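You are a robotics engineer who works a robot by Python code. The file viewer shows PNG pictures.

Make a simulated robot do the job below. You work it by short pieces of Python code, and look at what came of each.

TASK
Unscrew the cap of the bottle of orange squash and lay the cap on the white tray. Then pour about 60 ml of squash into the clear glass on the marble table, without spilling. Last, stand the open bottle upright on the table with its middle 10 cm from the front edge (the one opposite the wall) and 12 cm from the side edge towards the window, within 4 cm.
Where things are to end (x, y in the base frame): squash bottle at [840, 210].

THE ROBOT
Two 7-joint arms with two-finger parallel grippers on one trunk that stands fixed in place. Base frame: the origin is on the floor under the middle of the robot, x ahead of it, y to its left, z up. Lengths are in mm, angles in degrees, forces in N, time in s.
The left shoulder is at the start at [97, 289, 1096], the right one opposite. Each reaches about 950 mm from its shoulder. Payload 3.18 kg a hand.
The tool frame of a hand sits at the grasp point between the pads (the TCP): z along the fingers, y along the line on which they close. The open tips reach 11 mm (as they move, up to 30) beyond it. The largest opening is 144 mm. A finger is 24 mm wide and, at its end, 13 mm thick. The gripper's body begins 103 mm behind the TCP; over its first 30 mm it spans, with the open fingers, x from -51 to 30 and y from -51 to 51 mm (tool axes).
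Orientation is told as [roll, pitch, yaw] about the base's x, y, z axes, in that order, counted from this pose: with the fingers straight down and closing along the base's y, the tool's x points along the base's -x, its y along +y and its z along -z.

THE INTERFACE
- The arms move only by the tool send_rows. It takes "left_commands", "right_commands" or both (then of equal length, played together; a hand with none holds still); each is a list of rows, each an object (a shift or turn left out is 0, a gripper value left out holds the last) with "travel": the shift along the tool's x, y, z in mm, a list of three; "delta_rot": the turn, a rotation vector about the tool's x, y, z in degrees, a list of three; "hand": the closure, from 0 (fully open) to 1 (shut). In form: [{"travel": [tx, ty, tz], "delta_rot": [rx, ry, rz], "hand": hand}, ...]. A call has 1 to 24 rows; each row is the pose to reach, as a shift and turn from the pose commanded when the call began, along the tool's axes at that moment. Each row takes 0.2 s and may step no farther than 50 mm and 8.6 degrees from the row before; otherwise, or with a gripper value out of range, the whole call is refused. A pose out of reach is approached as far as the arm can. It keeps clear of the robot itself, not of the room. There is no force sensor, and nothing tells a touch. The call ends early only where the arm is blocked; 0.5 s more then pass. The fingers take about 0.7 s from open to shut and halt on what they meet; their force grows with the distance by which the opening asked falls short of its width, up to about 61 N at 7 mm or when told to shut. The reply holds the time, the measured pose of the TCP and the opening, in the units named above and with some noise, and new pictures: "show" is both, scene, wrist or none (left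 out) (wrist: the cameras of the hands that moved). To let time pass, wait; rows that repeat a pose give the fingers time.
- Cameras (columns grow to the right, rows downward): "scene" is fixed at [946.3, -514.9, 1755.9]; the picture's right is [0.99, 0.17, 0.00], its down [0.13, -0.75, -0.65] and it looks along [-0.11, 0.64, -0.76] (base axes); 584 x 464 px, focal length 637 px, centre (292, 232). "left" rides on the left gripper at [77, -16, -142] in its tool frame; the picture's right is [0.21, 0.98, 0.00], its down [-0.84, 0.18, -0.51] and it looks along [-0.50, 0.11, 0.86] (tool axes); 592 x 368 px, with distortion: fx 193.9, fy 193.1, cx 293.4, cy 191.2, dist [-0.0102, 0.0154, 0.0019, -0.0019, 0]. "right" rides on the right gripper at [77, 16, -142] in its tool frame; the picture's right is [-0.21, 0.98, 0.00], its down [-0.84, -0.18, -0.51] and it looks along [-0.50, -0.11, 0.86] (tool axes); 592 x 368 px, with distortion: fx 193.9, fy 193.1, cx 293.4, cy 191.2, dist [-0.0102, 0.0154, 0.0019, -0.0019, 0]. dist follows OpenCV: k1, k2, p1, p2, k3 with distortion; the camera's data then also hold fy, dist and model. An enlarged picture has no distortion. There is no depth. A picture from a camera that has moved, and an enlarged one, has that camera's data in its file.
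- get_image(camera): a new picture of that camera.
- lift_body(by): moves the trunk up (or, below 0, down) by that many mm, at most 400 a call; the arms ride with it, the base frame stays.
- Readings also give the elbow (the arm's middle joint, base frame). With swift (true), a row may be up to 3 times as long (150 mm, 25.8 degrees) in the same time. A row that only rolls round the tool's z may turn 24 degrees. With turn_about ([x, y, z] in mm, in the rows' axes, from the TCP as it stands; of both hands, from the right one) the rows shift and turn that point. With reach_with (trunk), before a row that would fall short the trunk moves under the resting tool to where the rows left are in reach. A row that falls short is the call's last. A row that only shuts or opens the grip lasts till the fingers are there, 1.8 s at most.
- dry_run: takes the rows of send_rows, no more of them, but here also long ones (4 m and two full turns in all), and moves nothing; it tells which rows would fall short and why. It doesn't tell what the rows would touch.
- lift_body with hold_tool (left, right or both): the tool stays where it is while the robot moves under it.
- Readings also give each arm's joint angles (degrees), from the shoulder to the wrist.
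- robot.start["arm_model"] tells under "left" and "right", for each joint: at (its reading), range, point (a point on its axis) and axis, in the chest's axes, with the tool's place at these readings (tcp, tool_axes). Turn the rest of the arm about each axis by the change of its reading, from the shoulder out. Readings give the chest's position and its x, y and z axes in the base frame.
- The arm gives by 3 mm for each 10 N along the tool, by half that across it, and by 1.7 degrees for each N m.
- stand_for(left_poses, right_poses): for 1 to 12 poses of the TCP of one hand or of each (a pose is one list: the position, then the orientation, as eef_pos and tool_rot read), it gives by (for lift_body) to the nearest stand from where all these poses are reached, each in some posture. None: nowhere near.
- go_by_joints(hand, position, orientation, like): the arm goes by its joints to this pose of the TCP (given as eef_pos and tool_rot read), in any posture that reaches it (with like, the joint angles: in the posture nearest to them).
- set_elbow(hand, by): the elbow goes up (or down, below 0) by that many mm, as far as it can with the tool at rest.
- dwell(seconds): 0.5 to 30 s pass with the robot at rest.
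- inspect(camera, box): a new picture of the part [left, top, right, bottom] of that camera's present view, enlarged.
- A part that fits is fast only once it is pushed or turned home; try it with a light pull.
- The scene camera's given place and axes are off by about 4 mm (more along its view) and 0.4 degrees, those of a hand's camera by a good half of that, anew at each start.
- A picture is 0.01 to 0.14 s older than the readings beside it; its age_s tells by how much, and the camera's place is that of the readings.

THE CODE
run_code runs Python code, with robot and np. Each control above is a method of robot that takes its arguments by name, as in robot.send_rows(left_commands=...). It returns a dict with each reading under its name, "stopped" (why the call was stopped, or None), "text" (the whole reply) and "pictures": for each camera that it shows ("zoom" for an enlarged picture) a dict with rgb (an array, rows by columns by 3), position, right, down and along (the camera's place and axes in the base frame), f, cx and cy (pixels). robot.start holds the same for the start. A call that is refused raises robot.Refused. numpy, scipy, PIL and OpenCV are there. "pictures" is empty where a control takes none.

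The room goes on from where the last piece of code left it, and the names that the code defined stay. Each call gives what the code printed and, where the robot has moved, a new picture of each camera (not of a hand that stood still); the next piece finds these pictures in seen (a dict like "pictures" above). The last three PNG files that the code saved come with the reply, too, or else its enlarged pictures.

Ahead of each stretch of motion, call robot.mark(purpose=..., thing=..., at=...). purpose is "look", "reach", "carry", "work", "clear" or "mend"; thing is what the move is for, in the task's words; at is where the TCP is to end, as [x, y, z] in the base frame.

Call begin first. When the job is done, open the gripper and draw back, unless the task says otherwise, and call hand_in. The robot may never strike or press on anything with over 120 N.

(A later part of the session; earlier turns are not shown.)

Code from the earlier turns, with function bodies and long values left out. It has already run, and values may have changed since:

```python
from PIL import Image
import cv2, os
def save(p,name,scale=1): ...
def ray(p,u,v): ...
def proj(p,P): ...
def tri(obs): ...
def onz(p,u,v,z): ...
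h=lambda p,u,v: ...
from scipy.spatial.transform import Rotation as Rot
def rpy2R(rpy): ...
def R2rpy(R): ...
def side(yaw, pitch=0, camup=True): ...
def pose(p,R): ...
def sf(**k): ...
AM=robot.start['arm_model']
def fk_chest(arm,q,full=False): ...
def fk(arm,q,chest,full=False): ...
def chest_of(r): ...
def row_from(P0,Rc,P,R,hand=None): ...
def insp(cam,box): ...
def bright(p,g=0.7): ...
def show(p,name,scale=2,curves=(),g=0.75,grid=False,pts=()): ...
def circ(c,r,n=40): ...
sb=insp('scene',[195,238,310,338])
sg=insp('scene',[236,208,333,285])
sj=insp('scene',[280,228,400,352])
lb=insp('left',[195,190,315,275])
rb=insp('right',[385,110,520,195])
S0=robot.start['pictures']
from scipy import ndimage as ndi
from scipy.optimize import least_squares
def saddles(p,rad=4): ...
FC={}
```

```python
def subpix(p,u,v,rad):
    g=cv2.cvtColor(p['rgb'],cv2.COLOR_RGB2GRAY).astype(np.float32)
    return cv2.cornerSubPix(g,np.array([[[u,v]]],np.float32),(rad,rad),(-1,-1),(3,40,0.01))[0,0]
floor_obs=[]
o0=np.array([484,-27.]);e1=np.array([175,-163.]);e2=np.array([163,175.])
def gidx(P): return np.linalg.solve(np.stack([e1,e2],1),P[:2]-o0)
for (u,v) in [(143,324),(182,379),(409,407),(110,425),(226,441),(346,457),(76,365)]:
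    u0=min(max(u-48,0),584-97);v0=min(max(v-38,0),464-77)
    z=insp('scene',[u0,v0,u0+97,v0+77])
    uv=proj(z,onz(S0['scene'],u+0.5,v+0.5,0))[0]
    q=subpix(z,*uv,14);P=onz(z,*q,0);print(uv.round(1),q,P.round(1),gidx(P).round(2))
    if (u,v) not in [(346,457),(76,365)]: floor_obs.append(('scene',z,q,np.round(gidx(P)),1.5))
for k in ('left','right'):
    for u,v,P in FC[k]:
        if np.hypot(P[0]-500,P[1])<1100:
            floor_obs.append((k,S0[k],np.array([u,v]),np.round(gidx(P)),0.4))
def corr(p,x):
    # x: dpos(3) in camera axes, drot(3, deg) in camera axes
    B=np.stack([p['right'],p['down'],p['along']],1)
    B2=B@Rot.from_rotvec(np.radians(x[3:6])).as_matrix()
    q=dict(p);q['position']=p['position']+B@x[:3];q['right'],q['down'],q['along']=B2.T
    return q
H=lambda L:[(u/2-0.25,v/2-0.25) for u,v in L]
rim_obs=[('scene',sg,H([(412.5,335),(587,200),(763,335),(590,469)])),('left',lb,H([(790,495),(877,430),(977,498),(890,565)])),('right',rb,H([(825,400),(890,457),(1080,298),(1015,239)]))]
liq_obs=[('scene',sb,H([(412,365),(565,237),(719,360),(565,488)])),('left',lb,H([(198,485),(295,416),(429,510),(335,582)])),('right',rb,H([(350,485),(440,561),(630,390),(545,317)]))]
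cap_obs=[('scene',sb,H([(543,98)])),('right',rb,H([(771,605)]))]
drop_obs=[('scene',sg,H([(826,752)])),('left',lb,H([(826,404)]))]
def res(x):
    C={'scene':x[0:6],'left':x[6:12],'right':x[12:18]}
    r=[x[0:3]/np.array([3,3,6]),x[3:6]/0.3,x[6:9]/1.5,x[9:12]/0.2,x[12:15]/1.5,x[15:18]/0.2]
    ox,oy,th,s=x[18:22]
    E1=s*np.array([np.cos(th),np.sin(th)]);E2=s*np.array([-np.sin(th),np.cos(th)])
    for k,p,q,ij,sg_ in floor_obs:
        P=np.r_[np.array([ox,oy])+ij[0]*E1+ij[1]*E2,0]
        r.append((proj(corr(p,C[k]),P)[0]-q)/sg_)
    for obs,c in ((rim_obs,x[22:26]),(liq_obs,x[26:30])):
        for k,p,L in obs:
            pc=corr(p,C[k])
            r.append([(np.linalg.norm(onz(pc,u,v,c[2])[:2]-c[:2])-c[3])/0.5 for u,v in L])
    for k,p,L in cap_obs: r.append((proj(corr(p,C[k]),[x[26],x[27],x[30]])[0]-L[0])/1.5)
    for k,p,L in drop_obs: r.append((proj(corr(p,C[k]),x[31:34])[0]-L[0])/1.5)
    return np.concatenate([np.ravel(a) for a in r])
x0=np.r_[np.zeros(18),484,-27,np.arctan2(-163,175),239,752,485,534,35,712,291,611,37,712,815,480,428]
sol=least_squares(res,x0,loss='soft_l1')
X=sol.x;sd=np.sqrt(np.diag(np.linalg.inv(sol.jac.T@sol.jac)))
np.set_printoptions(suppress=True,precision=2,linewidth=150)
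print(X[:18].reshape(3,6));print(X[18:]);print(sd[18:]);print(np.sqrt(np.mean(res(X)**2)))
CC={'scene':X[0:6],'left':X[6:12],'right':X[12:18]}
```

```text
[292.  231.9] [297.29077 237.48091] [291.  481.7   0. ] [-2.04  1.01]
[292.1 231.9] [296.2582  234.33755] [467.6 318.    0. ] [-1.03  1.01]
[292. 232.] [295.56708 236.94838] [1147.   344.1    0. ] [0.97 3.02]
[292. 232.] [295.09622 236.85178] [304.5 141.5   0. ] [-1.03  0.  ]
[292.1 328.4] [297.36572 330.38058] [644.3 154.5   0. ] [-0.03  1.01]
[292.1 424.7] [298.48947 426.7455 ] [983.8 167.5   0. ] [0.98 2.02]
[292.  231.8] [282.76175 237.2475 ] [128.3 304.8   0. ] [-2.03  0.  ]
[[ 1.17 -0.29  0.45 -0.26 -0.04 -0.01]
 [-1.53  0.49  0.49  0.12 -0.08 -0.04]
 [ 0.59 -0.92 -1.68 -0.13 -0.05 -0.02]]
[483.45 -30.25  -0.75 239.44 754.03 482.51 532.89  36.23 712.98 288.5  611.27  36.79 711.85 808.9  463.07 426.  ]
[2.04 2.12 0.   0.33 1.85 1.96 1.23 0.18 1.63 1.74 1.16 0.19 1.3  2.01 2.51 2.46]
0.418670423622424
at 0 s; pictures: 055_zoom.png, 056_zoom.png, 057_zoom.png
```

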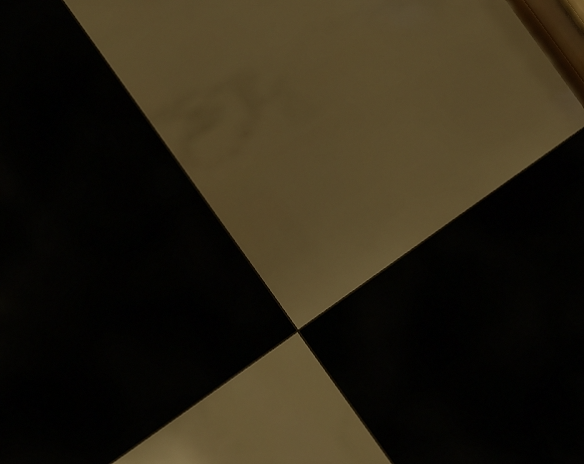

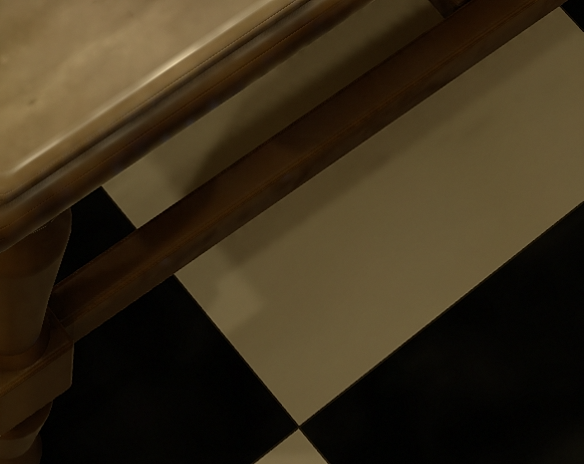

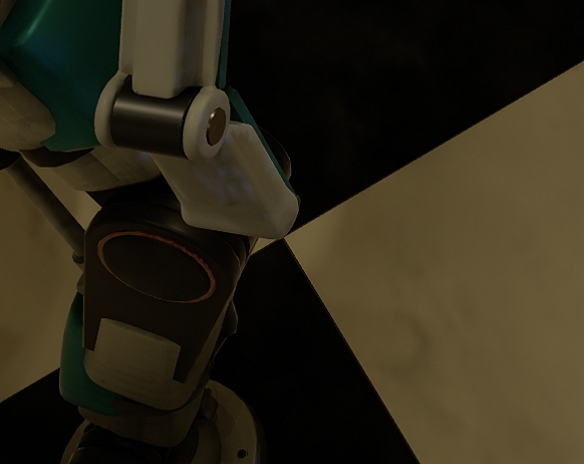

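```python
B0=np.array([713.0,288.5]);G0=np.array([754.0,482.5])
sbc,lbc,rbc,sgc,sjc=corr(sb,CC['scene']),corr(lb,CC['left']),corr(rb,CC['right']),corr(sg,CC['scene']),corr(sj,CC['scene'])
sil=[(sbc,H([(484,195),(470,222),(450,262),(430,295),(412,335),(406,380),(408,430),(415,480),(430,530),(446,572),(443,600),(435,640),(437,690),(445,760),(455,810),(480,850),(530,882),(600,897),(680,878),(720,842),(742,790),(747,700),(744,640),(735,590),(716,545),(725,500),(731,450),(727,380),(718,325),(695,282),(660,235),(620,186)])),
(lbc,H([(192,660),(192,600),(192,540),(193,480),(207,435),(240,375),(275,325),(300,290),(308,250),(335,185),(365,130),(400,102),(445,94),(500,110),(540,155),(540,210),(520,270),(495,325),(473,350),(468,400),(458,460),(435,520),(405,570),(350,628),(285,693)])),
(rbc,H([(716,502),(680,445),(640,380),(610,340),(560,312),(500,280),(440,262),(392,254),(360,218),(300,186),(240,163),(190,158),(130,183),(85,235),(70,290),(85,335),(140,375),(200,415),(240,430),(275,470),(320,515),(370,552)]))]
zz=np.arange(415,715,5.)
env=[]
for p,L in sil:
    D=np.array([[np.linalg.norm(onz(p,u,v,z)[:2]-B0) for z in zz] for u,v in L])
    env.append(D.min(0))
for z,a in zip(zz,np.array(env).T): print(int(z),a.round(1))
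# cap details from scene picture: front lowest points
for name,(u,v) in dict(capL=(475,110),capR=(612,105),knurl_bot=(548,190),band_bot=(549,208),ring=(549,216),ringR=(620,160),label_top=(590,697),label_bot=(597,881),bot=(600,897)).items():
    print(name,[(z,round(np.linalg.norm(onz(sbc,u/2-.25,v/2-.25,z)[:2]-B0),1)) for z in ((680,685,690,695,700,705,710) if v<300 else (420,425,430,435,500,505,510,515))])
```

```text
415 [29.8 29.2 29.6]
420 [32.8 32.7 32.4]
425 [35.7 36.  35.2]
430 [37.8 38.7 38. ]
435 [38.7 39.2 39. ]
440 [39.8 39.3 39.4]
445 [39.9 39.8 39.3]
450 [39.6 40.7 38.4]
455 [39.3 40.4 37.8]
460 [39.2 39.7 37.5]
465 [39.4 39.4 37.5]
470 [39.8 39.5 37.8]
475 [39.8 39.2 38.3]
480 [39.5 39.3 39.2]
485 [39.2 39.9 39.6]
490 [39.2 39.8 38.4]
495 [38.6 38.5 37.5]
500 [37.5 37.7 36.9]
505 [36.5 37.  36.7]
510 [35.9 35.2 35.2]
515 [34.9 33.4 34. ]
520 [34.1 32.4 33.1]
525 [33.6 32.  32.7]
530 [33.4 32.3 32.7]
535 [33.5 33.3 33.1]
540 [34.1 35.  33.9]
545 [34.9 35.9 35.2]
550 [36.  36.1 36.1]
555 [36.4 36.4 36.4]
560 [36.9 37.3 37.2]
565 [37.7 39.  38. ]
570 [38.3 38.9 38.3]
575 [38.4 38.8 38.1]
580 [38.8 39.3 38.4]
585 [39.4 39.9 39.1]
590 [38.9 41.1 38.1]
595 [38.3 40.1 37.2]
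600 [38.2 38.9 36.9]
605 [38.3 38.3 37.1]
610 [37.8 38.6 37.2]
615 [36.7 37.4 36.2]
620 [35.  35.6 34.6]
625 [33.3 34.5 32.5]
630 [31.3 32.  31.1]
635 [29.1 30.  30.3]
640 [27.3 29.3 29.7]
645 [26.  26.5 26.4]
650 [24.3 24.6 23.7]
655 [22.1 22.5 21.8]
660 [20.5 21.8 20.9]
665 [18.6 23.  21.2]
670 [16.8 18.3 17.5]
675 [15.7 14.6 14.7]
680 [15.5 13.2 13.5]
685 [16.2 15.2 14.2]
690 [17.8 19.8 16.7]
695 [20.  25.5 20.2]
700 [22.6 31.8 24.4]
705 [25.6 38.4 28.9]
710 [28.8 45.1 33.7]
capL [(680, np.float64(28.6)), (685, np.float64(25.4)), (690, np.float64(22.3)), (695, np.float64(19.7)), (700, np.float64(17.5)), (705, np.float64(16.1)), (710, np.float64(15.5))]
capR [(680, np.float64(26.8)), (685, np.float64(23.6)), (690, np.float64(20.8)), (695, np.float64(18.3)), (700, np.float64(16.5)), (705, np.float64(15.5)), (710, np.float64(15.4))]
knurl_bot [(680, np.float64(1.7)), (685, np.float64(5.4)), (690, np.float64(9.3)), (695, np.float64(13.2)), (700, np.float64(17.0)), (705, np.float64(20.9)), (710, np.float64(24.8))]
band_bot [(680, np.float64(6.8)), (685, np.float64(10.6)), (690, np.float64(14.4)), (695, np.float64(18.3)), (700, np.float64(22.1)), (705, np.float64(26.0)), (710, np.float64(29.9))]
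ring [(680, np.float64(9.1)), (685, np.float64(12.9)), (690, np.float64(16.7)), (695, np.float64(20.6)), (700, np.float64(24.4)), (705, np.float64(28.3)), (710, np.float64(32.1))]
ringR [(680, np.float64(17.2)), (685, np.float64(16.3)), (690, np.float64(16.4)), (695, np.float64(17.3)), (700, np.float64(19.1)), (705, np.float64(21.4)), (710, np.float64(24.1))]
label_top [(420, np.float64(28.8)), (425, np.float64(25.6)), (430, np.float64(22.4)), (435, np.float64(19.1)), (500, np.float64(23.0)), (505, np.float64(26.2)), (510, np.float64(29.5)), (515, np.float64(32.7))]
label_bot [(420, np.float64(28.0)), (425, np.float64(31.0)), (430, np.float64(34.0)), (435, np.float64(37.0)), (500, np.float64(76.3)), (505, np.float64(79.3)), (510, np.float64(82.3)), (515, np.float64(85.3))]
bot [(420, np.float64(32.8)), (425, np.float64(35.8)), (430, np.float64(38.8)), (435, np.float64(41.8)), (500, np.float64(80.8)), (505, np.float64(83.8)), (510, np.float64(86.8)), (515, np.float64(89.8))]
at 0 s; pictures: none, as the robot has not moved
```

```python
robot.mark(purpose='reach',thing='bottle of orange squash',at=[713,288,545])
r=robot.lift_body(by=-175)
print(r['text']); last=r
```

```text
time: 2.8
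left_eef_pos: [267.7, 414.3, 578.8]
left_tool_rot: [0.0, 35.7, 0.0]
left_gripper_width: 144.0
left_joint angles: [20.3, 114.1, -13.7, 143.9, 122.3, -79.3, 70.2]
left_elbow: [296.8, 622.5, 1017.7]
right_eef_pos: [543.2, -40.4, 743.3]
right_tool_rot: [0.2, 0.1, 0.0]
right_gripper_width: 143.5
right_joint angles: [155.1, 19.1, -92.0, 114.9, -107.9, 104.5, -117.8]
right_elbow: [543.5, -375.5, 1004.5]
trunk travel left (down, up): [-4.0, 365.0]
chest position: [189.4, 0.3, 925.3]
chest axes: [[0.6509, 0.0, -0.7592], [0.0, 1.0, 0.0], [0.7592, 0.0, 0.6509]]
the left hand was carried 77.0 mm aside
at 3 s; pictures: scene, right, left
```

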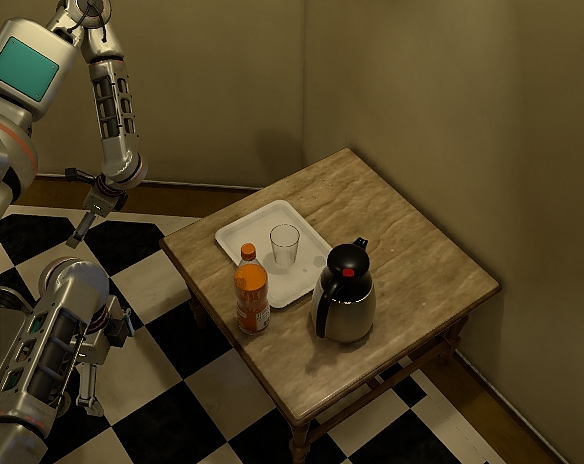

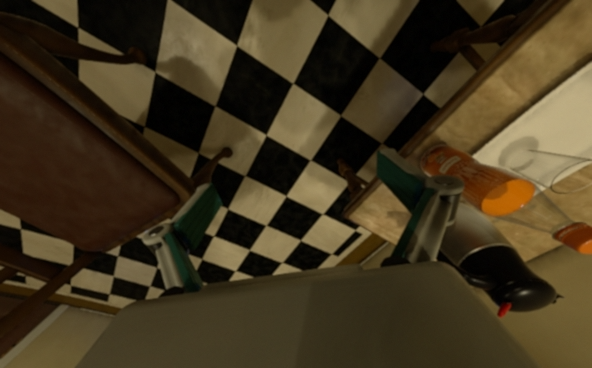

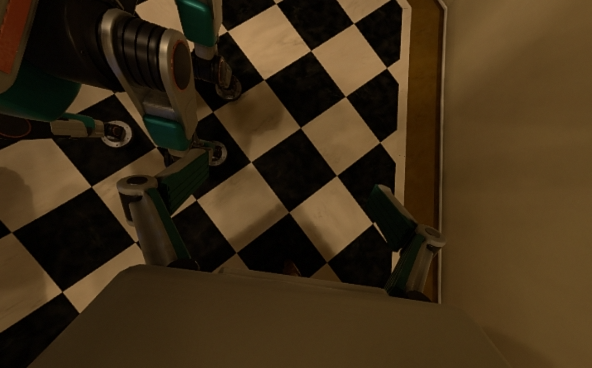

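```python
ch=chest_of(last)
for arm in ('left','right'):
    P,R,pts,axs=fk(arm,last[arm+'_joint angles'],ch,True)
    print(P.round(1),R2rpy(R),pts[1])
def rv(w):
    th=np.linalg.norm(w)
    if th<1e-12: return np.eye(3)
    k=w/th;K=np.array([[0,-k[2],k[1]],[k[2],0,-k[0]],[-k[1],k[0],0]])
    return np.eye(3)+np.sin(th)*K+(1-np.cos(th))*K@K
AMn={a:dict(ax=np.array([np.array(v)/np.linalg.norm(v) for v in AM[a]['axis']]),pt=np.array(AM[a]['point']),at=np.array(AM[a]['at']),rg=np.array(AM[a]['range']),tcp=np.array(AM[a]['tcp']),T=np.array(AM[a]['tool_axes']).T) for a in AM}
def fk_chest(arm,q,full=False):
    m=AMn[arm];R=np.eye(3);t=np.zeros(3);pts=np.zeros((7,3));axs=np.zeros((7,3))
    for i in range(7):
        a=m['ax'][i];p=m['pt'][i]
        pts[i]=R@p+t;axs[i]=R@a
        Ri=rv(a*np.radians(q[i]-m['at'][i]))
        t=R@(p-Ri@p)+t;R=R@Ri
    P=R@m['tcp']+t;Rt=R@m['T']
    return (P,Rt,pts,axs) if full else (P,Rt)
def ik(arm,P,R,q0,ch,it=60,center=0.0):
    q=np.array(q0,float);rg=AMn[arm]['rg'];mid=rg.mean(1);half=(rg[:,1]-rg[:,0])/2
    for k in range(it):
        p,Rt,pts,axs=fk(arm,q,ch,True)
        e=np.r_[(np.array(P)-p)/300,Rot.from_matrix(R@Rt.T).as_rotvec()]
        if np.linalg.norm(e)<3e-4 and (center==0 or k>8): break
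        J=np.vstack([np.cross(axs,p-pts).T/300,axs.T])
        Jp=J.T@np.linalg.inv(J@J.T+1e-3*np.eye(6))
        dq=Jp@e
        if center and k<8:
            dq+=(np.eye(7)-np.linalg.pinv(J)@J)@(-center*((q-mid)/half)**5)
        m=np.abs(dq).max()
        if m>0.3: dq*=0.3/m
        q=np.clip(q+np.degrees(dq),rg[:,0],rg[:,1])
    return q,np.linalg.norm(e[:3])*300,np.degrees(np.linalg.norm(e[3:]))
rng=np.random.default_rng(0)
def iks(arm,P,R,ch,n=30):
    rg=AMn[arm]['rg'];out=[]
    for i in range(n):
        q,ep,er=ik(arm,P,R,rng.uniform(rg[:,0],rg[:,1]),ch)
        if ep<1 and er<.5: out.append(q)
    return out
def state(r,arm): return np.array(r[arm+'_eef_pos'],float),rpy2R(r[arm+'_tool_rot'])
Pr,Rr=state(last,'right');Pl,Rl=state(last,'left')
for yaw in (35,50,65):
 for pit in (10,20,30):
  for cu in (True,False):
    print(yaw,pit,cu,robot.dry_run(right_commands=[row_from(Pr,Rr,[713,288.5,530],side(yaw,pit,cu))])['text'])
```

```text
[267.3 414.4 577.5] [-0.02 35.69  0.11] [202.42 288.9  910.12]
[543.2 -39.6 742.5] [0.25 0.17 0.03] [ 202.42 -288.3   910.12]
35 10 True right hand would fall short: row 1 (row 1: joint 5 at its end (1 is at the shoulder); short by 137.0 mm and 50.0 degrees; no clear posture reaches the last pose from here; it does with the tool turned by [8.0, -8.0, 10.0] degrees about the base axes; with reach_with the robot looks for a place from which the rows are in reach)
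35 10 False right hand would fall short: row 1 (row 1: the arm would meet the robot's body; short by 195.0 mm and 39.0 degrees; no clear posture reaches the last pose from here; it does with the tool turned by [-9.0, 12.0, 0.0] degrees about the base axes; with reach_with the robot looks for a place from which the rows are in reach)
35 20 True right hand would fall short: row 1 (row 1: joint 5 at its end (1 is at the shoulder); short by 132.0 mm and 47.0 degrees; no clear posture reaches the last pose from here; it does with the tool turned by [4.0, 3.0, 14.0] degrees about the base axes; with reach_with the robot looks for a place from which the rows are in reach)
35 20 False right hand would fall short: row 1 (row 1: the arm would meet the robot's body; short by 178.0 mm and 32.0 degrees; no clear posture reaches the last pose from here; it does with the tool turned by [-9.0, 12.0, 0.0] degrees about the base axes; with reach_with the robot looks for a place from which the rows are in reach)
35 30 True right hand would fall short: row 1 (row 1: joint 5 at its end (1 is at the shoulder); short by 102.0 mm and 36.0 degrees; another posture of the arm reaches the last pose; with reach_with the robot looks for a place from which the rows are in reach)
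35 30 False right hand would fall short: row 1 (row 1: the arm would meet the robot's body; short by 139.0 mm and 22.0 degrees; another posture of the arm reaches the last pose; with reach_with the robot looks for a place from which the rows are in reach)
50 10 True right hand would fall short: row 1 (row 1: the arm would meet the robot's body; short by 33.0 mm and 10.0 degrees; another posture of the arm reaches the last pose; with reach_with the robot looks for a place from which the rows are in reach)
50 10 False right hand would fall short: row 1 (row 1: the arm would meet the robot's body; short by 180.0 mm and 38.0 degrees; another posture of the arm reaches the last pose; with reach_with the robot looks for a place from which the rows are in reach)
50 20 True right hand would fall short: row 1 (row 1: joint 5 at its end (1 is at the shoulder); short by 66.0 mm and 21.0 degrees; another posture of the arm reaches the last pose; with reach_with the robot looks for a place from which the rows are in reach)
50 20 False right hand would fall short: row 1 (row 1: the arm would meet the robot's body; short by 145.0 mm and 28.0 degrees; another posture of the arm reaches the last pose; with reach_with the robot looks for a place from which the rows are in reach)
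50 30 True right hand would fall short: row 1 (row 1: joint 5 at its end (1 is at the shoulder); short by 51.0 mm and 17.0 degrees; another posture of the arm reaches the last pose; with reach_with the robot looks for a place from which the rows are in reach)
50 30 False right hand would fall short: row 1 (row 1: the arm would meet the robot's body; short by 98.0 mm and 18.0 degrees; another posture of the arm reaches the last pose; with reach_with the robot looks for a place from which the rows are in reach)
65 10 True every row is in reach
65 10 False right hand would fall short: row 1 (row 1: joint 5 at its end (1 is at the shoulder); short by 177.0 mm and 41.0 degrees; another posture of the arm reaches the last pose; with reach_with the robot looks for a place from which the rows are in reach)
65 20 True every row is in reach
65 20 False right hand would fall short: row 1 (row 1: joint 5 at its end (1 is at the shoulder); short by 128.0 mm and 28.0 degrees; another posture of the arm reaches the last pose; with reach_with the robot looks for a place from which the rows are in reach)
65 30 True every row is in reach
65 30 False every row is in reach
at 3 s; pictures: scene
```

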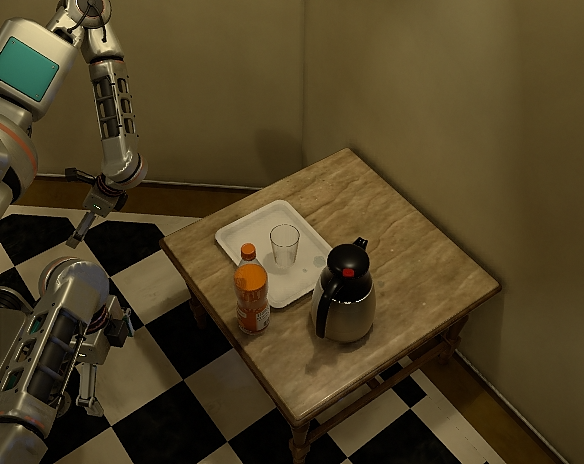

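```python
def down(yaw): return rpy2R([0,0,yaw])
def lst(arm,P,R,n=40,key=2):
    S=iks(arm,P,R,ch,n); S.sort(key=lambda q:(np.sign(q[5]),q[key]))
    for q in S:
        print(q.round(0), fk(arm,q,ch,True)[2][3].round(0))
print('cap');lst('left',[713,288.5,724],down(0))
print('grip');lst('left',[713,288.5,528],side(0,15))
print('right');lst('right',[713,288.5,528],side(65,20))
```

```text
cap
[ 154.   45. -100.   96.  135. -108.   85.] [473. 526. 975.]
[ 119.   38.  -50.   96.  149. -164.  123.] [492. 494. 824.]
[ 119.   38.  -50.   96.  149. -164.  123.] [492. 494. 824.]
[ 119.   38.  -50.   96.  149. -164.  123.] [492. 494. 824.]
[  0. 147.  39.  96. 146. -77.  62.] [ 457.  470. 1099.]
[  0. 147.  39.  96. 146. -77.  62.] [ 457.  470. 1099.]
[ -25.  135.   78.   96.  135. -107.   84.] [472. 525. 979.]
[ -33.  134.   89.   96.  134. -115.   89.] [476. 528. 948.]
[ -41.  135.  101.   96.  135. -125.   95.] [481. 526. 914.]
[ 153.   45.  -98.   96. -116.  110. -165.] [474. 526. 969.]
[ 140.   45.  -81.   96. -131.  123. -172.] [480. 526. 920.]
[ 140.   45.  -81.   96. -132.  124. -172.] [480. 526. 918.]
[ 140.   45.  -80.   96. -132.  124. -172.] [480. 526. 917.]
[ 123.   40.  -56.   96. -164.  151.  167.] [490. 504. 843.]
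[ 123.   40.  -56.   96. -164.  151.  167.] [490. 504. 843.]
[ 123.   40.  -56.   96. -164.  151.  167.] [490. 504. 843.]
[  -4.  143.   46.   96.  -85.   83. -161.] [ 460.  487. 1077.]
[ -54.  138.  120.   96. -157.  145.  172.] [488. 510. 856.]
[ -54.  138.  120.   96. -157.  145.  172.] [488. 510. 856.]
grip
[ 133.   39. -146.  118.    7. -105.  -10.] [491. 505. 851.]
[ 123.   48. -131.  118.   -2.  -97.  -24.] [448. 542. 815.]
[ 120.   49. -128.  118.   -3.  -95.  -27.] [438. 548. 806.]
[ 117.   51. -124.  118.   -5.  -94.  -30.] [428. 553. 798.]
[ 97.  55. -99. 118. -13. -83. -45.] [371. 570. 750.]
[ 83.  55. -82. 118. -17. -77. -55.] [334. 570. 718.]
[ 80.  55. -79. 118. -18. -75. -57.] [327. 570. 713.]
[  36.   18.  -13.  118.  -14.  -37. -132.] [151. 392. 563.]
[ 34.  -7.   5. 118.  19. -33. 172.] [138. 246. 553.]
[ 37. -23.  17. 118.  39. -40. 142.] [161. 155. 573.]
[ 37. -23.  17. 118.  39. -40. 142.] [161. 155. 573.]
[ 37. -23.  17. 118.  39. -40. 142.] [161. 155. 573.]
[-59. 132.  51. 118.  -3. -96. -26.] [443. 545. 810.]
[-64. 129.  57. 118.  -5. -93. -30.] [426. 554. 796.]
[-64. 129.  57. 118.  -5. -93. -30.] [426. 554. 796.]
[ 93.  56. -95. 118. 119.  82.  85.] [362. 571. 742.]
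[ 87.  56. -87. 118. 119.  79.  83.] [345. 571. 727.]
[ 86.  56. -85. 118. 119.  78.  83.] [342. 571. 725.]
[ 81.  55. -79. 118. 120.  76.  81.] [329. 570. 714.]
[ 61.  50. -54. 118. 122.  65.  72.] [271. 551. 665.]
[ 53.  45. -44. 118. 125.  59.  67.] [243. 533. 641.]
[ 48.  41. -36. 118. 127.  54.  61.] [220. 512. 622.]
[ 40.  29. -23. 118. 135.  44.  47.] [178. 456. 586.]
[ 34.   5.  -4. 118. 164.  32.   4.] [137. 320. 552.]
[  36.  -19.   14.  118. -164.   37.  -51.] [154. 175. 566.]
[  36.  -20.   14.  118. -164.   38.  -52.] [154. 173. 567.]
[  37.  -23.   17.  118. -162.   40.  -58.] [161. 155. 573.]
[-43. 147.  26. 118. 123. 109. 109.] [514. 475. 871.]
right
[ 134.  -20. -143.   65.  -35.  -34.   -9.] [ 535. -148.  855.]
[ 127.  -13. -128.   65.  -37.  -26.  -29.] [ 540. -185.  816.]
[ 102.   -4.  -88.   65.   21.  -14. -139.] [ 490. -229.  693.]
[ 102.   -4.  -87.   65.   23.  -14. -141.] [ 489. -229.  691.]
[  93.   -6.  -74.   65.   42.  -19. -172.] [ 458. -222.  658.]
[  93.   -6.  -74.   65.   42.  -19. -172.] [ 458. -222.  658.]
[ 84. -10. -58.  65.  51. -28. 165.] [ 415. -198.  627.]
[ 83. -11. -56.  65.  52. -29. 163.] [ 410. -194.  624.]
[ 75. -18. -41.  65.  52. -38. 149.] [ 370. -159.  612.]
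[ 71. -23. -31.  65.  51. -44. 141.] [ 346. -131.  613.]
[ 110.   -5. -101.   65.  164.   13.   79.] [ 514. -226.  730.]
[  99.   -5.  -83.   65. -157.   15.   20.] [ 480. -228.  680.]
[  97.   -5.  -80.   65. -153.   16.   12.] [ 473. -227.  673.]
[  93.   -6.  -73.   65. -147.   20.   -4.] [ 456. -221.  656.]
[  81.  -12.  -53.   65. -144.   31.  -36.] [ 401. -188.  621.]
[  71.  -23.  -31.   65. -152.   44.  -62.] [ 346. -131.  613.]
at 3 s; pictures: none, as the robot has not moved
```

```python
ZT=423.5
prof=np.array([(423.5,30),(426,35.5),(430,38),(436,39.2),(488,39.2),(497,38),(505,36.3),(515,33.8),(527,32.3),(535,32.9),(545,34.9),(555,36.4),(570,38.2),(585,38.7),(600,38.2),(610,37.4),(620,35),(630,31),(640,27.3),(650,23.7),(660,20.2),(670,16.8),(678,13.8),(684,12.6),(710,12.6)])
def rout(z): return np.interp(z,prof[:,0],prof[:,1])
def rin(z): return np.where(z>684,10.9,rout(z)-0.6)
zs_=np.arange(427,710,0.25)+0.125
def vol_below(th,hh):
    # volume under the plane (z*cos - s*sin = hh), s toward the pouring side
    t=np.radians(th);r=rin(zs_)
    s0=(zs_*np.cos(t)-hh)/np.sin(t)
    c=np.clip(s0/r,-1,1)
    A=r*r*(np.arccos(c)-c*np.sqrt(1-c*c))
    return A.sum()*0.25/1000
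def vol_keep(th,head=0):
    t=np.radians(th);return vol_below(th,710*np.cos(t)-10.9*np.sin(t)+head)
V0=(np.pi*rin(zs_[zs_<611.3])**2).sum()*.25/1000
print('V0',V0,'total',(np.pi*rin(zs_)**2).sum()*.25/1000)
for th in range(60,86,2): print(th,round(vol_keep(th)),round(V0-vol_keep(th)),round(V0-vol_keep(th,2)))
# glass
for name,(u,v) in dict(innerL=(476,620),innerR=(709,620),inner_back=(592,545),inner_back2=(592,532),inner_front=(592,705),bot_front=(592,731)).items():
    print(name,[(z,round(float(np.linalg.norm(onz(sgc,u/2-.25,v/2-.25,z)[:2]-G0)),1)) for z in (424,427,430,433,436,439,442)])
gz=insp('scene',[60,140,170,260]);show(gz,'a.png')
gz2=insp('scene',[20,280,160,430]);show(gz2,'b.png')
```

```text
V0 781.018233443949 total 936.3474067760867
60 928 -147 -149
62 926 -145 -148
64 923 -142 -146
66 917 -136 -142
68 908 -127 -135
70 895 -114 -124
72 879 -98 -110
74 858 -77 -91
76 833 -52 -67
78 799 -18 -38
80 744 37 11
82 665 116 85
84 573 208 174
innerL [(424, 26.9), (427, 26.1), (430, 25.6), (433, 25.2), (436, 25.1), (439, 25.2), (442, 25.5)]
innerR [(424, 26.8), (427, 26.2), (430, 25.7), (433, 25.4), (436, 25.4), (439, 25.6), (442, 25.9)]
inner_back [(424, 29.3), (427, 26.9), (430, 24.6), (433, 22.2), (436, 19.9), (439, 17.5), (442, 15.2)]
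inner_back2 [(424, 32.9), (427, 30.6), (430, 28.2), (433, 25.9), (436, 23.5), (439, 21.1), (442, 18.8)]
inner_front [(424, 14.7), (427, 17.0), (430, 19.2), (433, 21.5), (436, 23.8), (439, 26.0), (442, 28.3)]
bot_front [(424, 21.8), (427, 24.0), (430, 26.2), (433, 28.5), (436, 30.7), (439, 32.9), (442, 35.2)]
at 3 s; pictures: a.png, b.png
```

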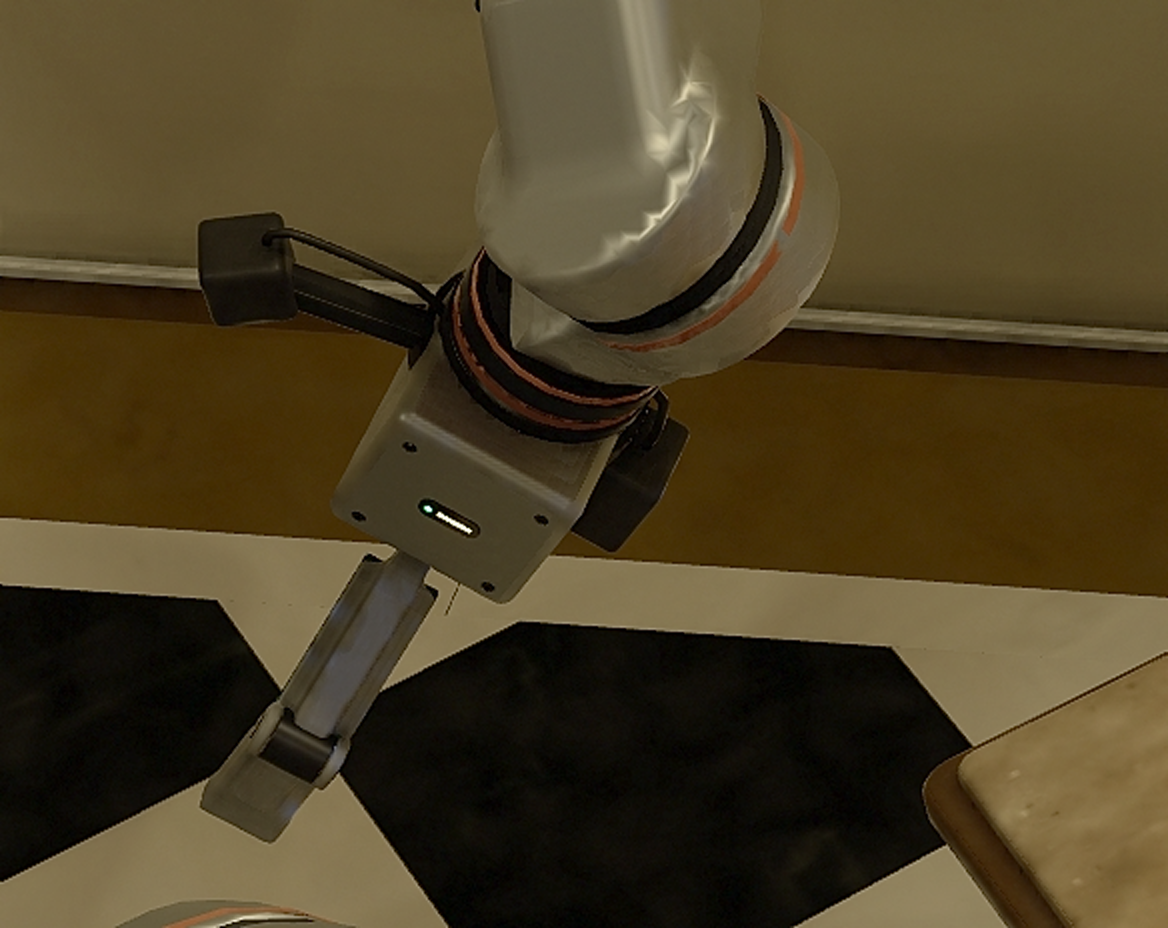

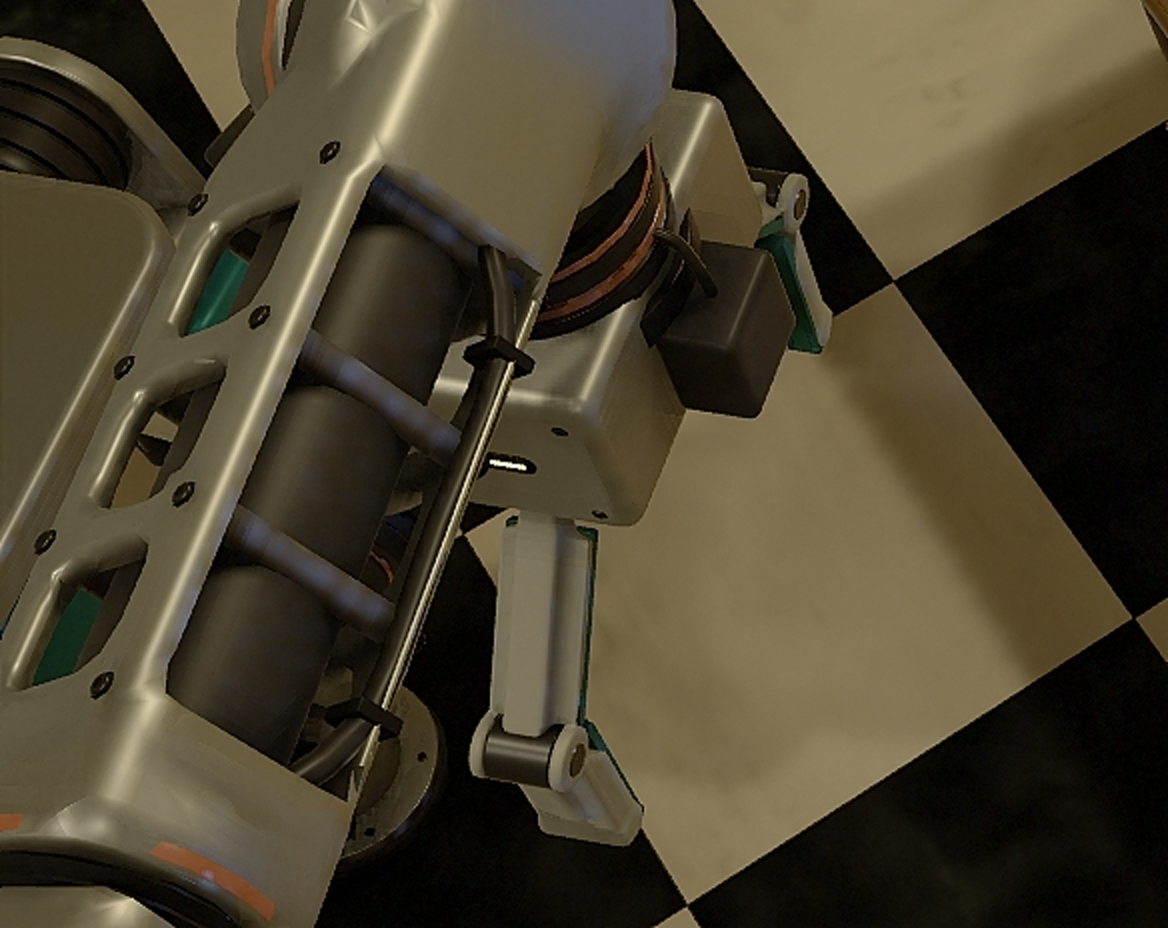

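```python
rj=corr(insp('right',[390,175,580,325]),CC['right']);show(rj,'a.png',grid=True,g=0.55)
rb2=corr(insp('right',[410,120,592,265]),CC['right'])
show(rb2,'b.png',grid=True,curves=[circ([*B0,712],15.4),circ([*B0,611.3],36.8),circ([*G0,532.9],36.2),circ([*G0,433],25)])
for name,(u,v) in dict(lid=(645,252),baseL=(368,600),baseR=(853,560),basefront=(620,857),hend=(440,828),hmid=(462,560)).items():
    print(name,[(z,onz(sjc,u/2-.25,v/2-.25,z)[:2].round(0).tolist()) for z in (424,460,500,540,580,620,660)])
```

```text
lid [(424, [917.0, 512.0]), (460, [917.0, 484.0]), (500, [918.0, 454.0]), (540, [919.0, 423.0]), (580, [920.0, 392.0]), (620, [921.0, 361.0]), (660, [922.0, 330.0])]
baseL [(424, [843.0, 352.0]), (460, [846.0, 329.0]), (500, [849.0, 303.0]), (540, [852.0, 277.0]), (580, [855.0, 251.0]), (620, [858.0, 225.0]), (660, [862.0, 199.0])]
baseR [(424, [1000.0, 396.0]), (460, [998.0, 371.0]), (500, [997.0, 344.0]), (540, [995.0, 317.0]), (580, [994.0, 289.0]), (620, [992.0, 262.0]), (660, [991.0, 235.0])]
basefront [(424, [937.0, 270.0]), (460, [937.0, 249.0]), (500, [938.0, 225.0]), (540, [938.0, 202.0]), (580, [938.0, 178.0]), (620, [939.0, 155.0]), (660, [939.0, 131.0])]
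hend [(424, [879.0, 271.0]), (460, [881.0, 250.0]), (500, [883.0, 226.0]), (540, [885.0, 202.0]), (580, [887.0, 179.0]), (620, [889.0, 155.0]), (660, [891.0, 132.0])]
hmid [(424, [872.0, 373.0]), (460, [874.0, 349.0]), (500, [876.0, 323.0]), (540, [878.0, 296.0]), (580, [880.0, 269.0]), (620, [883.0, 243.0]), (660, [885.0, 216.0])]
at 3 s; pictures: a.png, b.png
```

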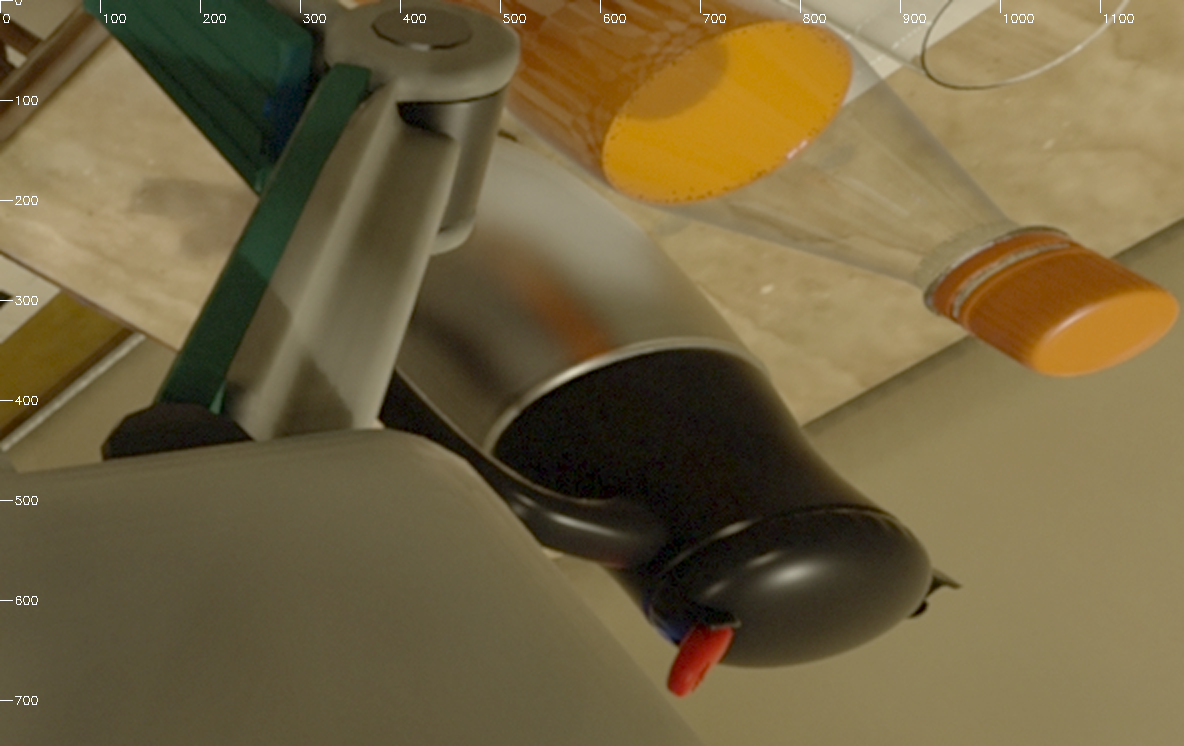

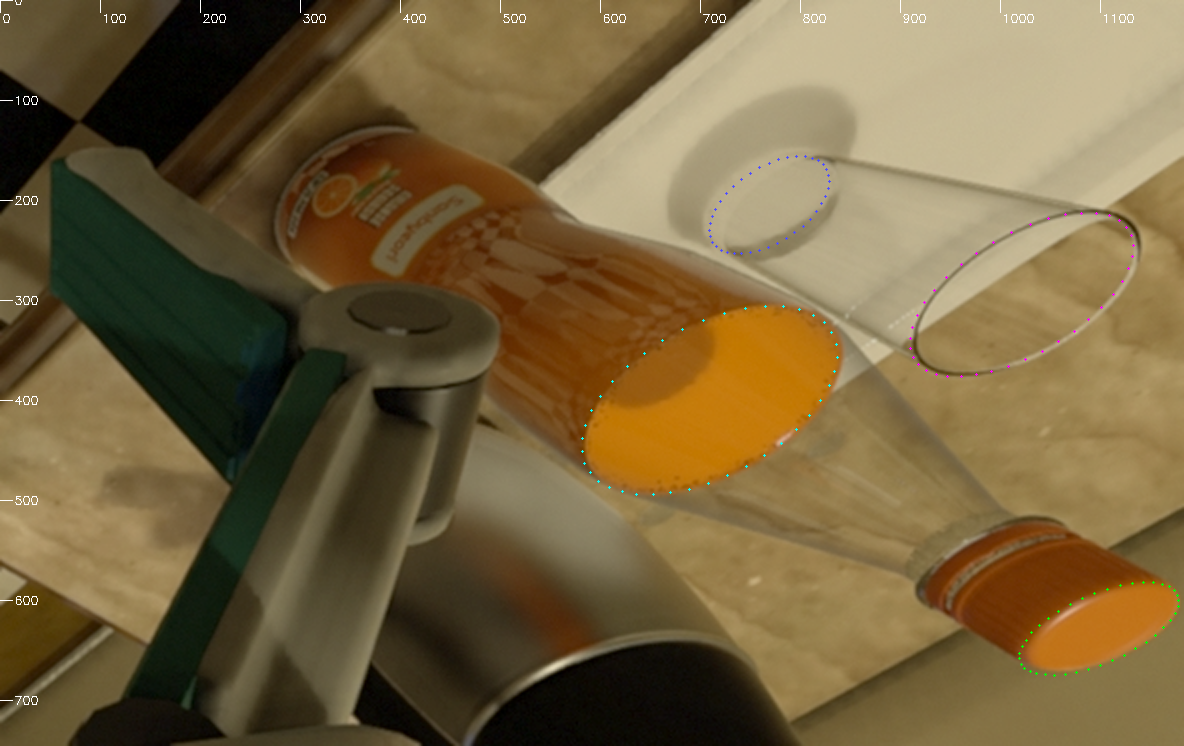

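```python
ZG=528.
def pour_pose(yaw,pit,tilt,lip):
    # bottle tips toward the hand's right side
    a=np.radians(yaw);ax=np.array([np.cos(a),np.sin(a),0]);d=np.array([np.sin(a),-np.cos(a),0])
    Q=rv(ax*np.radians(tilt))
    lip_rel=Q@(d*11.5+np.array([0,0,710-ZG]))
    return np.array(lip)-lip_rel,Q@side(yaw,pit)
def interp(P0,R0_,P1,R1,n):
    w=Rot.from_matrix(R1@R0_.T).as_rotvec()
    return [(np.array(P0)+(np.array(P1)-np.array(P0))*s,rv(w*s)@R0_) for s in np.linspace(0,1,n+1)[1:]]
def track(arm,q,way,ch,n=12,center=0.05,pr=True):
    P0,R0_=fk(arm,q,ch);out=[]
    for P1,R1 in way:
        worst=0
        for P,R in interp(P0,R0_,P1,R1,n):
            q,ep,er=ik(arm,P,R,q,ch,center=center);worst=max(worst,ep+er)
        if pr: print(np.round(P1),q.round(0),fk(arm,q,ch,True)[2][3].round(0),round(worst,1))
        P0,R0_=P1,R1;out.append(q)
    return out
def route(gy,pit,py,fy):
    g=np.array([*B0,ZG]);Rg=side(gy,pit)
    lip=[G0[0],G0[1]+12,562]
    return [([*B0,790],down(0)),([*B0,727],down(0)),([*B0,770],down(0)),([655,540,620],down(0)),([655,540,460],down(0)),([630,500,600],down(-10)),
     (g-Rg[:,2]*110+[0,0,20],Rg),(g,Rg),(g+[0,0,60],Rg),([640,500,600],side(py,pit)),pour_pose(py,pit,50,np.array(lip)+[0,30,110]),pour_pose(py,pit,82,lip),pour_pose(py,pit,50,np.array(lip)+[0,30,110]),
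     ([640,500,600],side(py,pit)),([730,250,570],side(fy,pit)),([830,198,ZG],side(fy,pit)),(np.array([830,198,ZG])-side(fy,pit)[:,2]*130,side(fy,pit))]
ql=np.array(last['left_joint angles'])
for args in [(-30,15,0,10),(-30,25,10,15),(-15,20,20,15)]:
    W=route(*args);print(args)
    track('left',ql,W,ch)
    print(robot.dry_run(left_commands=[row_from(Pl,Rl,P,R) for P,R in W])['text'])
```

```text
(-30, 15, 0, 10)
[713. 288. 790.] [ -3. 141.  56.  93. 148. -98.  73.] [ 451.  498. 1077.] 0.0
[713. 288. 727.] [ -18.  136.   68.   96.  137. -100.   79.] [ 468.  519. 1010.] 0.0
[713. 288. 770.] [ -14.  137.   70.   94.  142. -106.   81.] [ 464.  516. 1027.] 0.0
[655 540 620] [-21. 108.  59.  95. 123. -92.  48.] [337. 627. 941.] 0.0
[655 540 460] [-34. 117.  47.  86. 113. -62.  37.] [390. 603. 910.] 0.0
[630 500 600] [-10. 110.  43. 104. 119. -83.  43.] [337. 625. 962.] 0.0
[621. 342. 576.] [-66.  93.  82. 107. 164. -25. -16.] [245. 651. 885.] 189.9
[713. 288. 528.] [ -34.  147.    1.  109.   96.   97. -172.] [509. 487. 915.] 101.9
[713. 288. 588.] [ -23.  147.   -4.  117.   96.   96. -172.] [502. 489. 971.] 101.6
[640 500 600] [ -28.  147.  -26.  124.   95.  137. -172.] [499. 499. 946.] 123.3
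[754. 671. 564.] [ -66.  147.  -50.  119.  164.  139. -172.] [458. 507. 767.] 592.0
[754. 676. 548.] [ -66.  147.  -50.   98.  164.  125. -172.] [458. 507. 767.] 560.6
[754. 671. 564.] [ -66.  147.  -50.  119.  164.  139. -172.] [458. 507. 767.] 568.6
[640 500 600] [ -66.  147.  -20.  144.  164.  164. -172.] [460. 496. 755.] 592.0
[730 250 570] [ -59.  147.    6.  131.  164.  164. -172.] [485. 484. 786.] 646.4
[830. 198. 528.] [ -59.  147.    3.  123.  164.  164. -172.] [484. 486. 786.] 761.0
[706. 176. 562.] [ -61.  147.   10.  129.  164.  164. -172.] [480. 483. 772.] 753.0
left hand would fall short: row 15 (row 15: joint 5 at its end (1 is at the shoulder); short by 155.0 mm and 202.0 degrees; another posture of the arm reaches the last pose; with reach_with the robot looks for a place from which the rows are in reach)
(-30, 25, 10, 15)
[713. 288. 790.] [ -3. 141.  56.  93. 148. -98.  73.] [ 451.  498. 1077.] 0.0
[713. 288. 727.] [ -18.  136.   68.   96.  137. -100.   79.] [ 468.  519. 1010.] 0.0
[713. 288. 770.] [ -14.  137.   70.   94.  142. -106.   81.] [ 464.  516. 1027.] 0.0
[655 540 620] [-21. 108.  59.  95. 123. -92.  48.] [337. 627. 941.] 0.0
[655 540 460] [-34. 117.  47.  86. 113. -62.  37.] [390. 603. 910.] 0.0
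[630 500 600] [-10. 110.  43. 104. 119. -83.  43.] [337. 625. 962.] 0.0
[627. 338. 594.] [ 18.  84.  -8. 131. 146.  18.  90.] [208. 651. 859.] 0.0
[713. 288. 528.] [ 90.  69. -80. 114. 145.  22.  90.] [310. 618. 793.] 0.0
[713. 288. 588.] [ 117.   73. -104.  122.  151.   26.   91.] [323. 629. 853.] 0.0
[640 500 600] [ 97.  92. -92. 132. 140.  61.  96.] [216. 654. 897.] 0.0
[729. 669. 564.] [ 90.  80. -81. 101. 137.  63.  54.] [269. 641. 840.] 0.0
[722. 674. 548.] [ 81.  71. -76.  93. 118.  80.  27.] [285. 624. 790.] 0.0
[729. 669. 564.] [ 78.  79. -67. 101. 138.  62.  52.] [260. 640. 829.] 0.0
[640 500 600] [ 71.  92. -66. 132. 140.  61.  97.] [220. 654. 901.] 0.0
[730 250 570] [ 80.  39. -64. 121. 127. 105.  48.] [367. 496. 658.] 0.0
[830. 198. 528.] [ 78.  20. -53.  96. 129.  86.  47.] [388. 392. 613.] 0.0
[716. 168. 583.] [ 64.  16. -48. 119. 112. 104.  27.] [314. 367. 571.] 0.0
left hand would fall short: row 10, 11, 12, 13, 14 (row 10: joint 5 at its end (1 is at the shoulder); short by 151.0 mm and 218.0 degrees; another posture of the arm reaches the last pose; with reach_with the robot looks for a place from which the rows are in reach)
(-15, 20, 20, 15)
[713. 288. 790.] [ -3. 141.  56.  93. 148. -98.  73.] [ 451.  498. 1077.] 0.0
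[713. 288. 727.] [ -18.  136.   68.   96.  137. -100.   79.] [ 468.  519. 1010.] 0.0
[713. 288. 770.] [ -14.  137.   70.   94.  142. -106.   81.] [ 464.  516. 1027.] 0.0
[655 540 620] [-21. 108.  59.  95. 123. -92.  48.] [337. 627. 941.] 0.0
[655 540 460] [-34. 117.  47.  86. 113. -62.  37.] [390. 603. 910.] 0.0
[630 500 600] [-10. 110.  43. 104. 119. -83.  43.] [337. 625. 962.] 0.0
[613. 315. 586.] [ 26.  67. -21. 137. 139.  43.  71.] [169. 620. 759.] 0.0
[713. 288. 528.] [ 64.  60. -55. 118. 139.  42.  76.] [272. 591. 716.] 0.0
[713. 288. 588.] [ 83.  68. -71. 126. 144.  50.  77.] [303. 614. 777.] 0.0
[640 500 600] [ 74.  85. -70. 133. 131.  83.  89.] [239. 648. 857.] 0.0
[704. 662. 564.] [ 76.  78. -67. 104. 132.  76.  49.] [261. 638. 820.] 0.0
[692. 665. 548.] [ 70.  70. -66.  98. 115.  89.  19.] [268. 622. 776.] 0.0
[704. 662. 564.] [ 67.  76. -57. 104. 132.  74.  47.] [252. 637. 810.] 0.0
[640 500 600] [ 59.  84. -54. 133. 132.  82.  87.] [231. 648. 849.] 0.0
[730 250 570] [ 71.  36. -57. 120. 119.  99.  47.] [333. 480. 627.] 0.0
[830. 198. 528.] [ 75.  19. -51.  95. 123.  82.  51.] [373. 384. 601.] 0.0
[712. 166. 572.] [ 61.  16. -49. 117. 107.  96.  34.] [293. 367. 565.] 0.0
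left hand would fall short: row 10, 12, 13 (row 10: joint 5 at its end (1 is at the shoulder); short by 141.0 mm and 207.0 degrees; another posture of the arm reaches the last pose; with reach_with the robot looks for a place from which the rows are in reach)
at 3 s; pictures: scene
```

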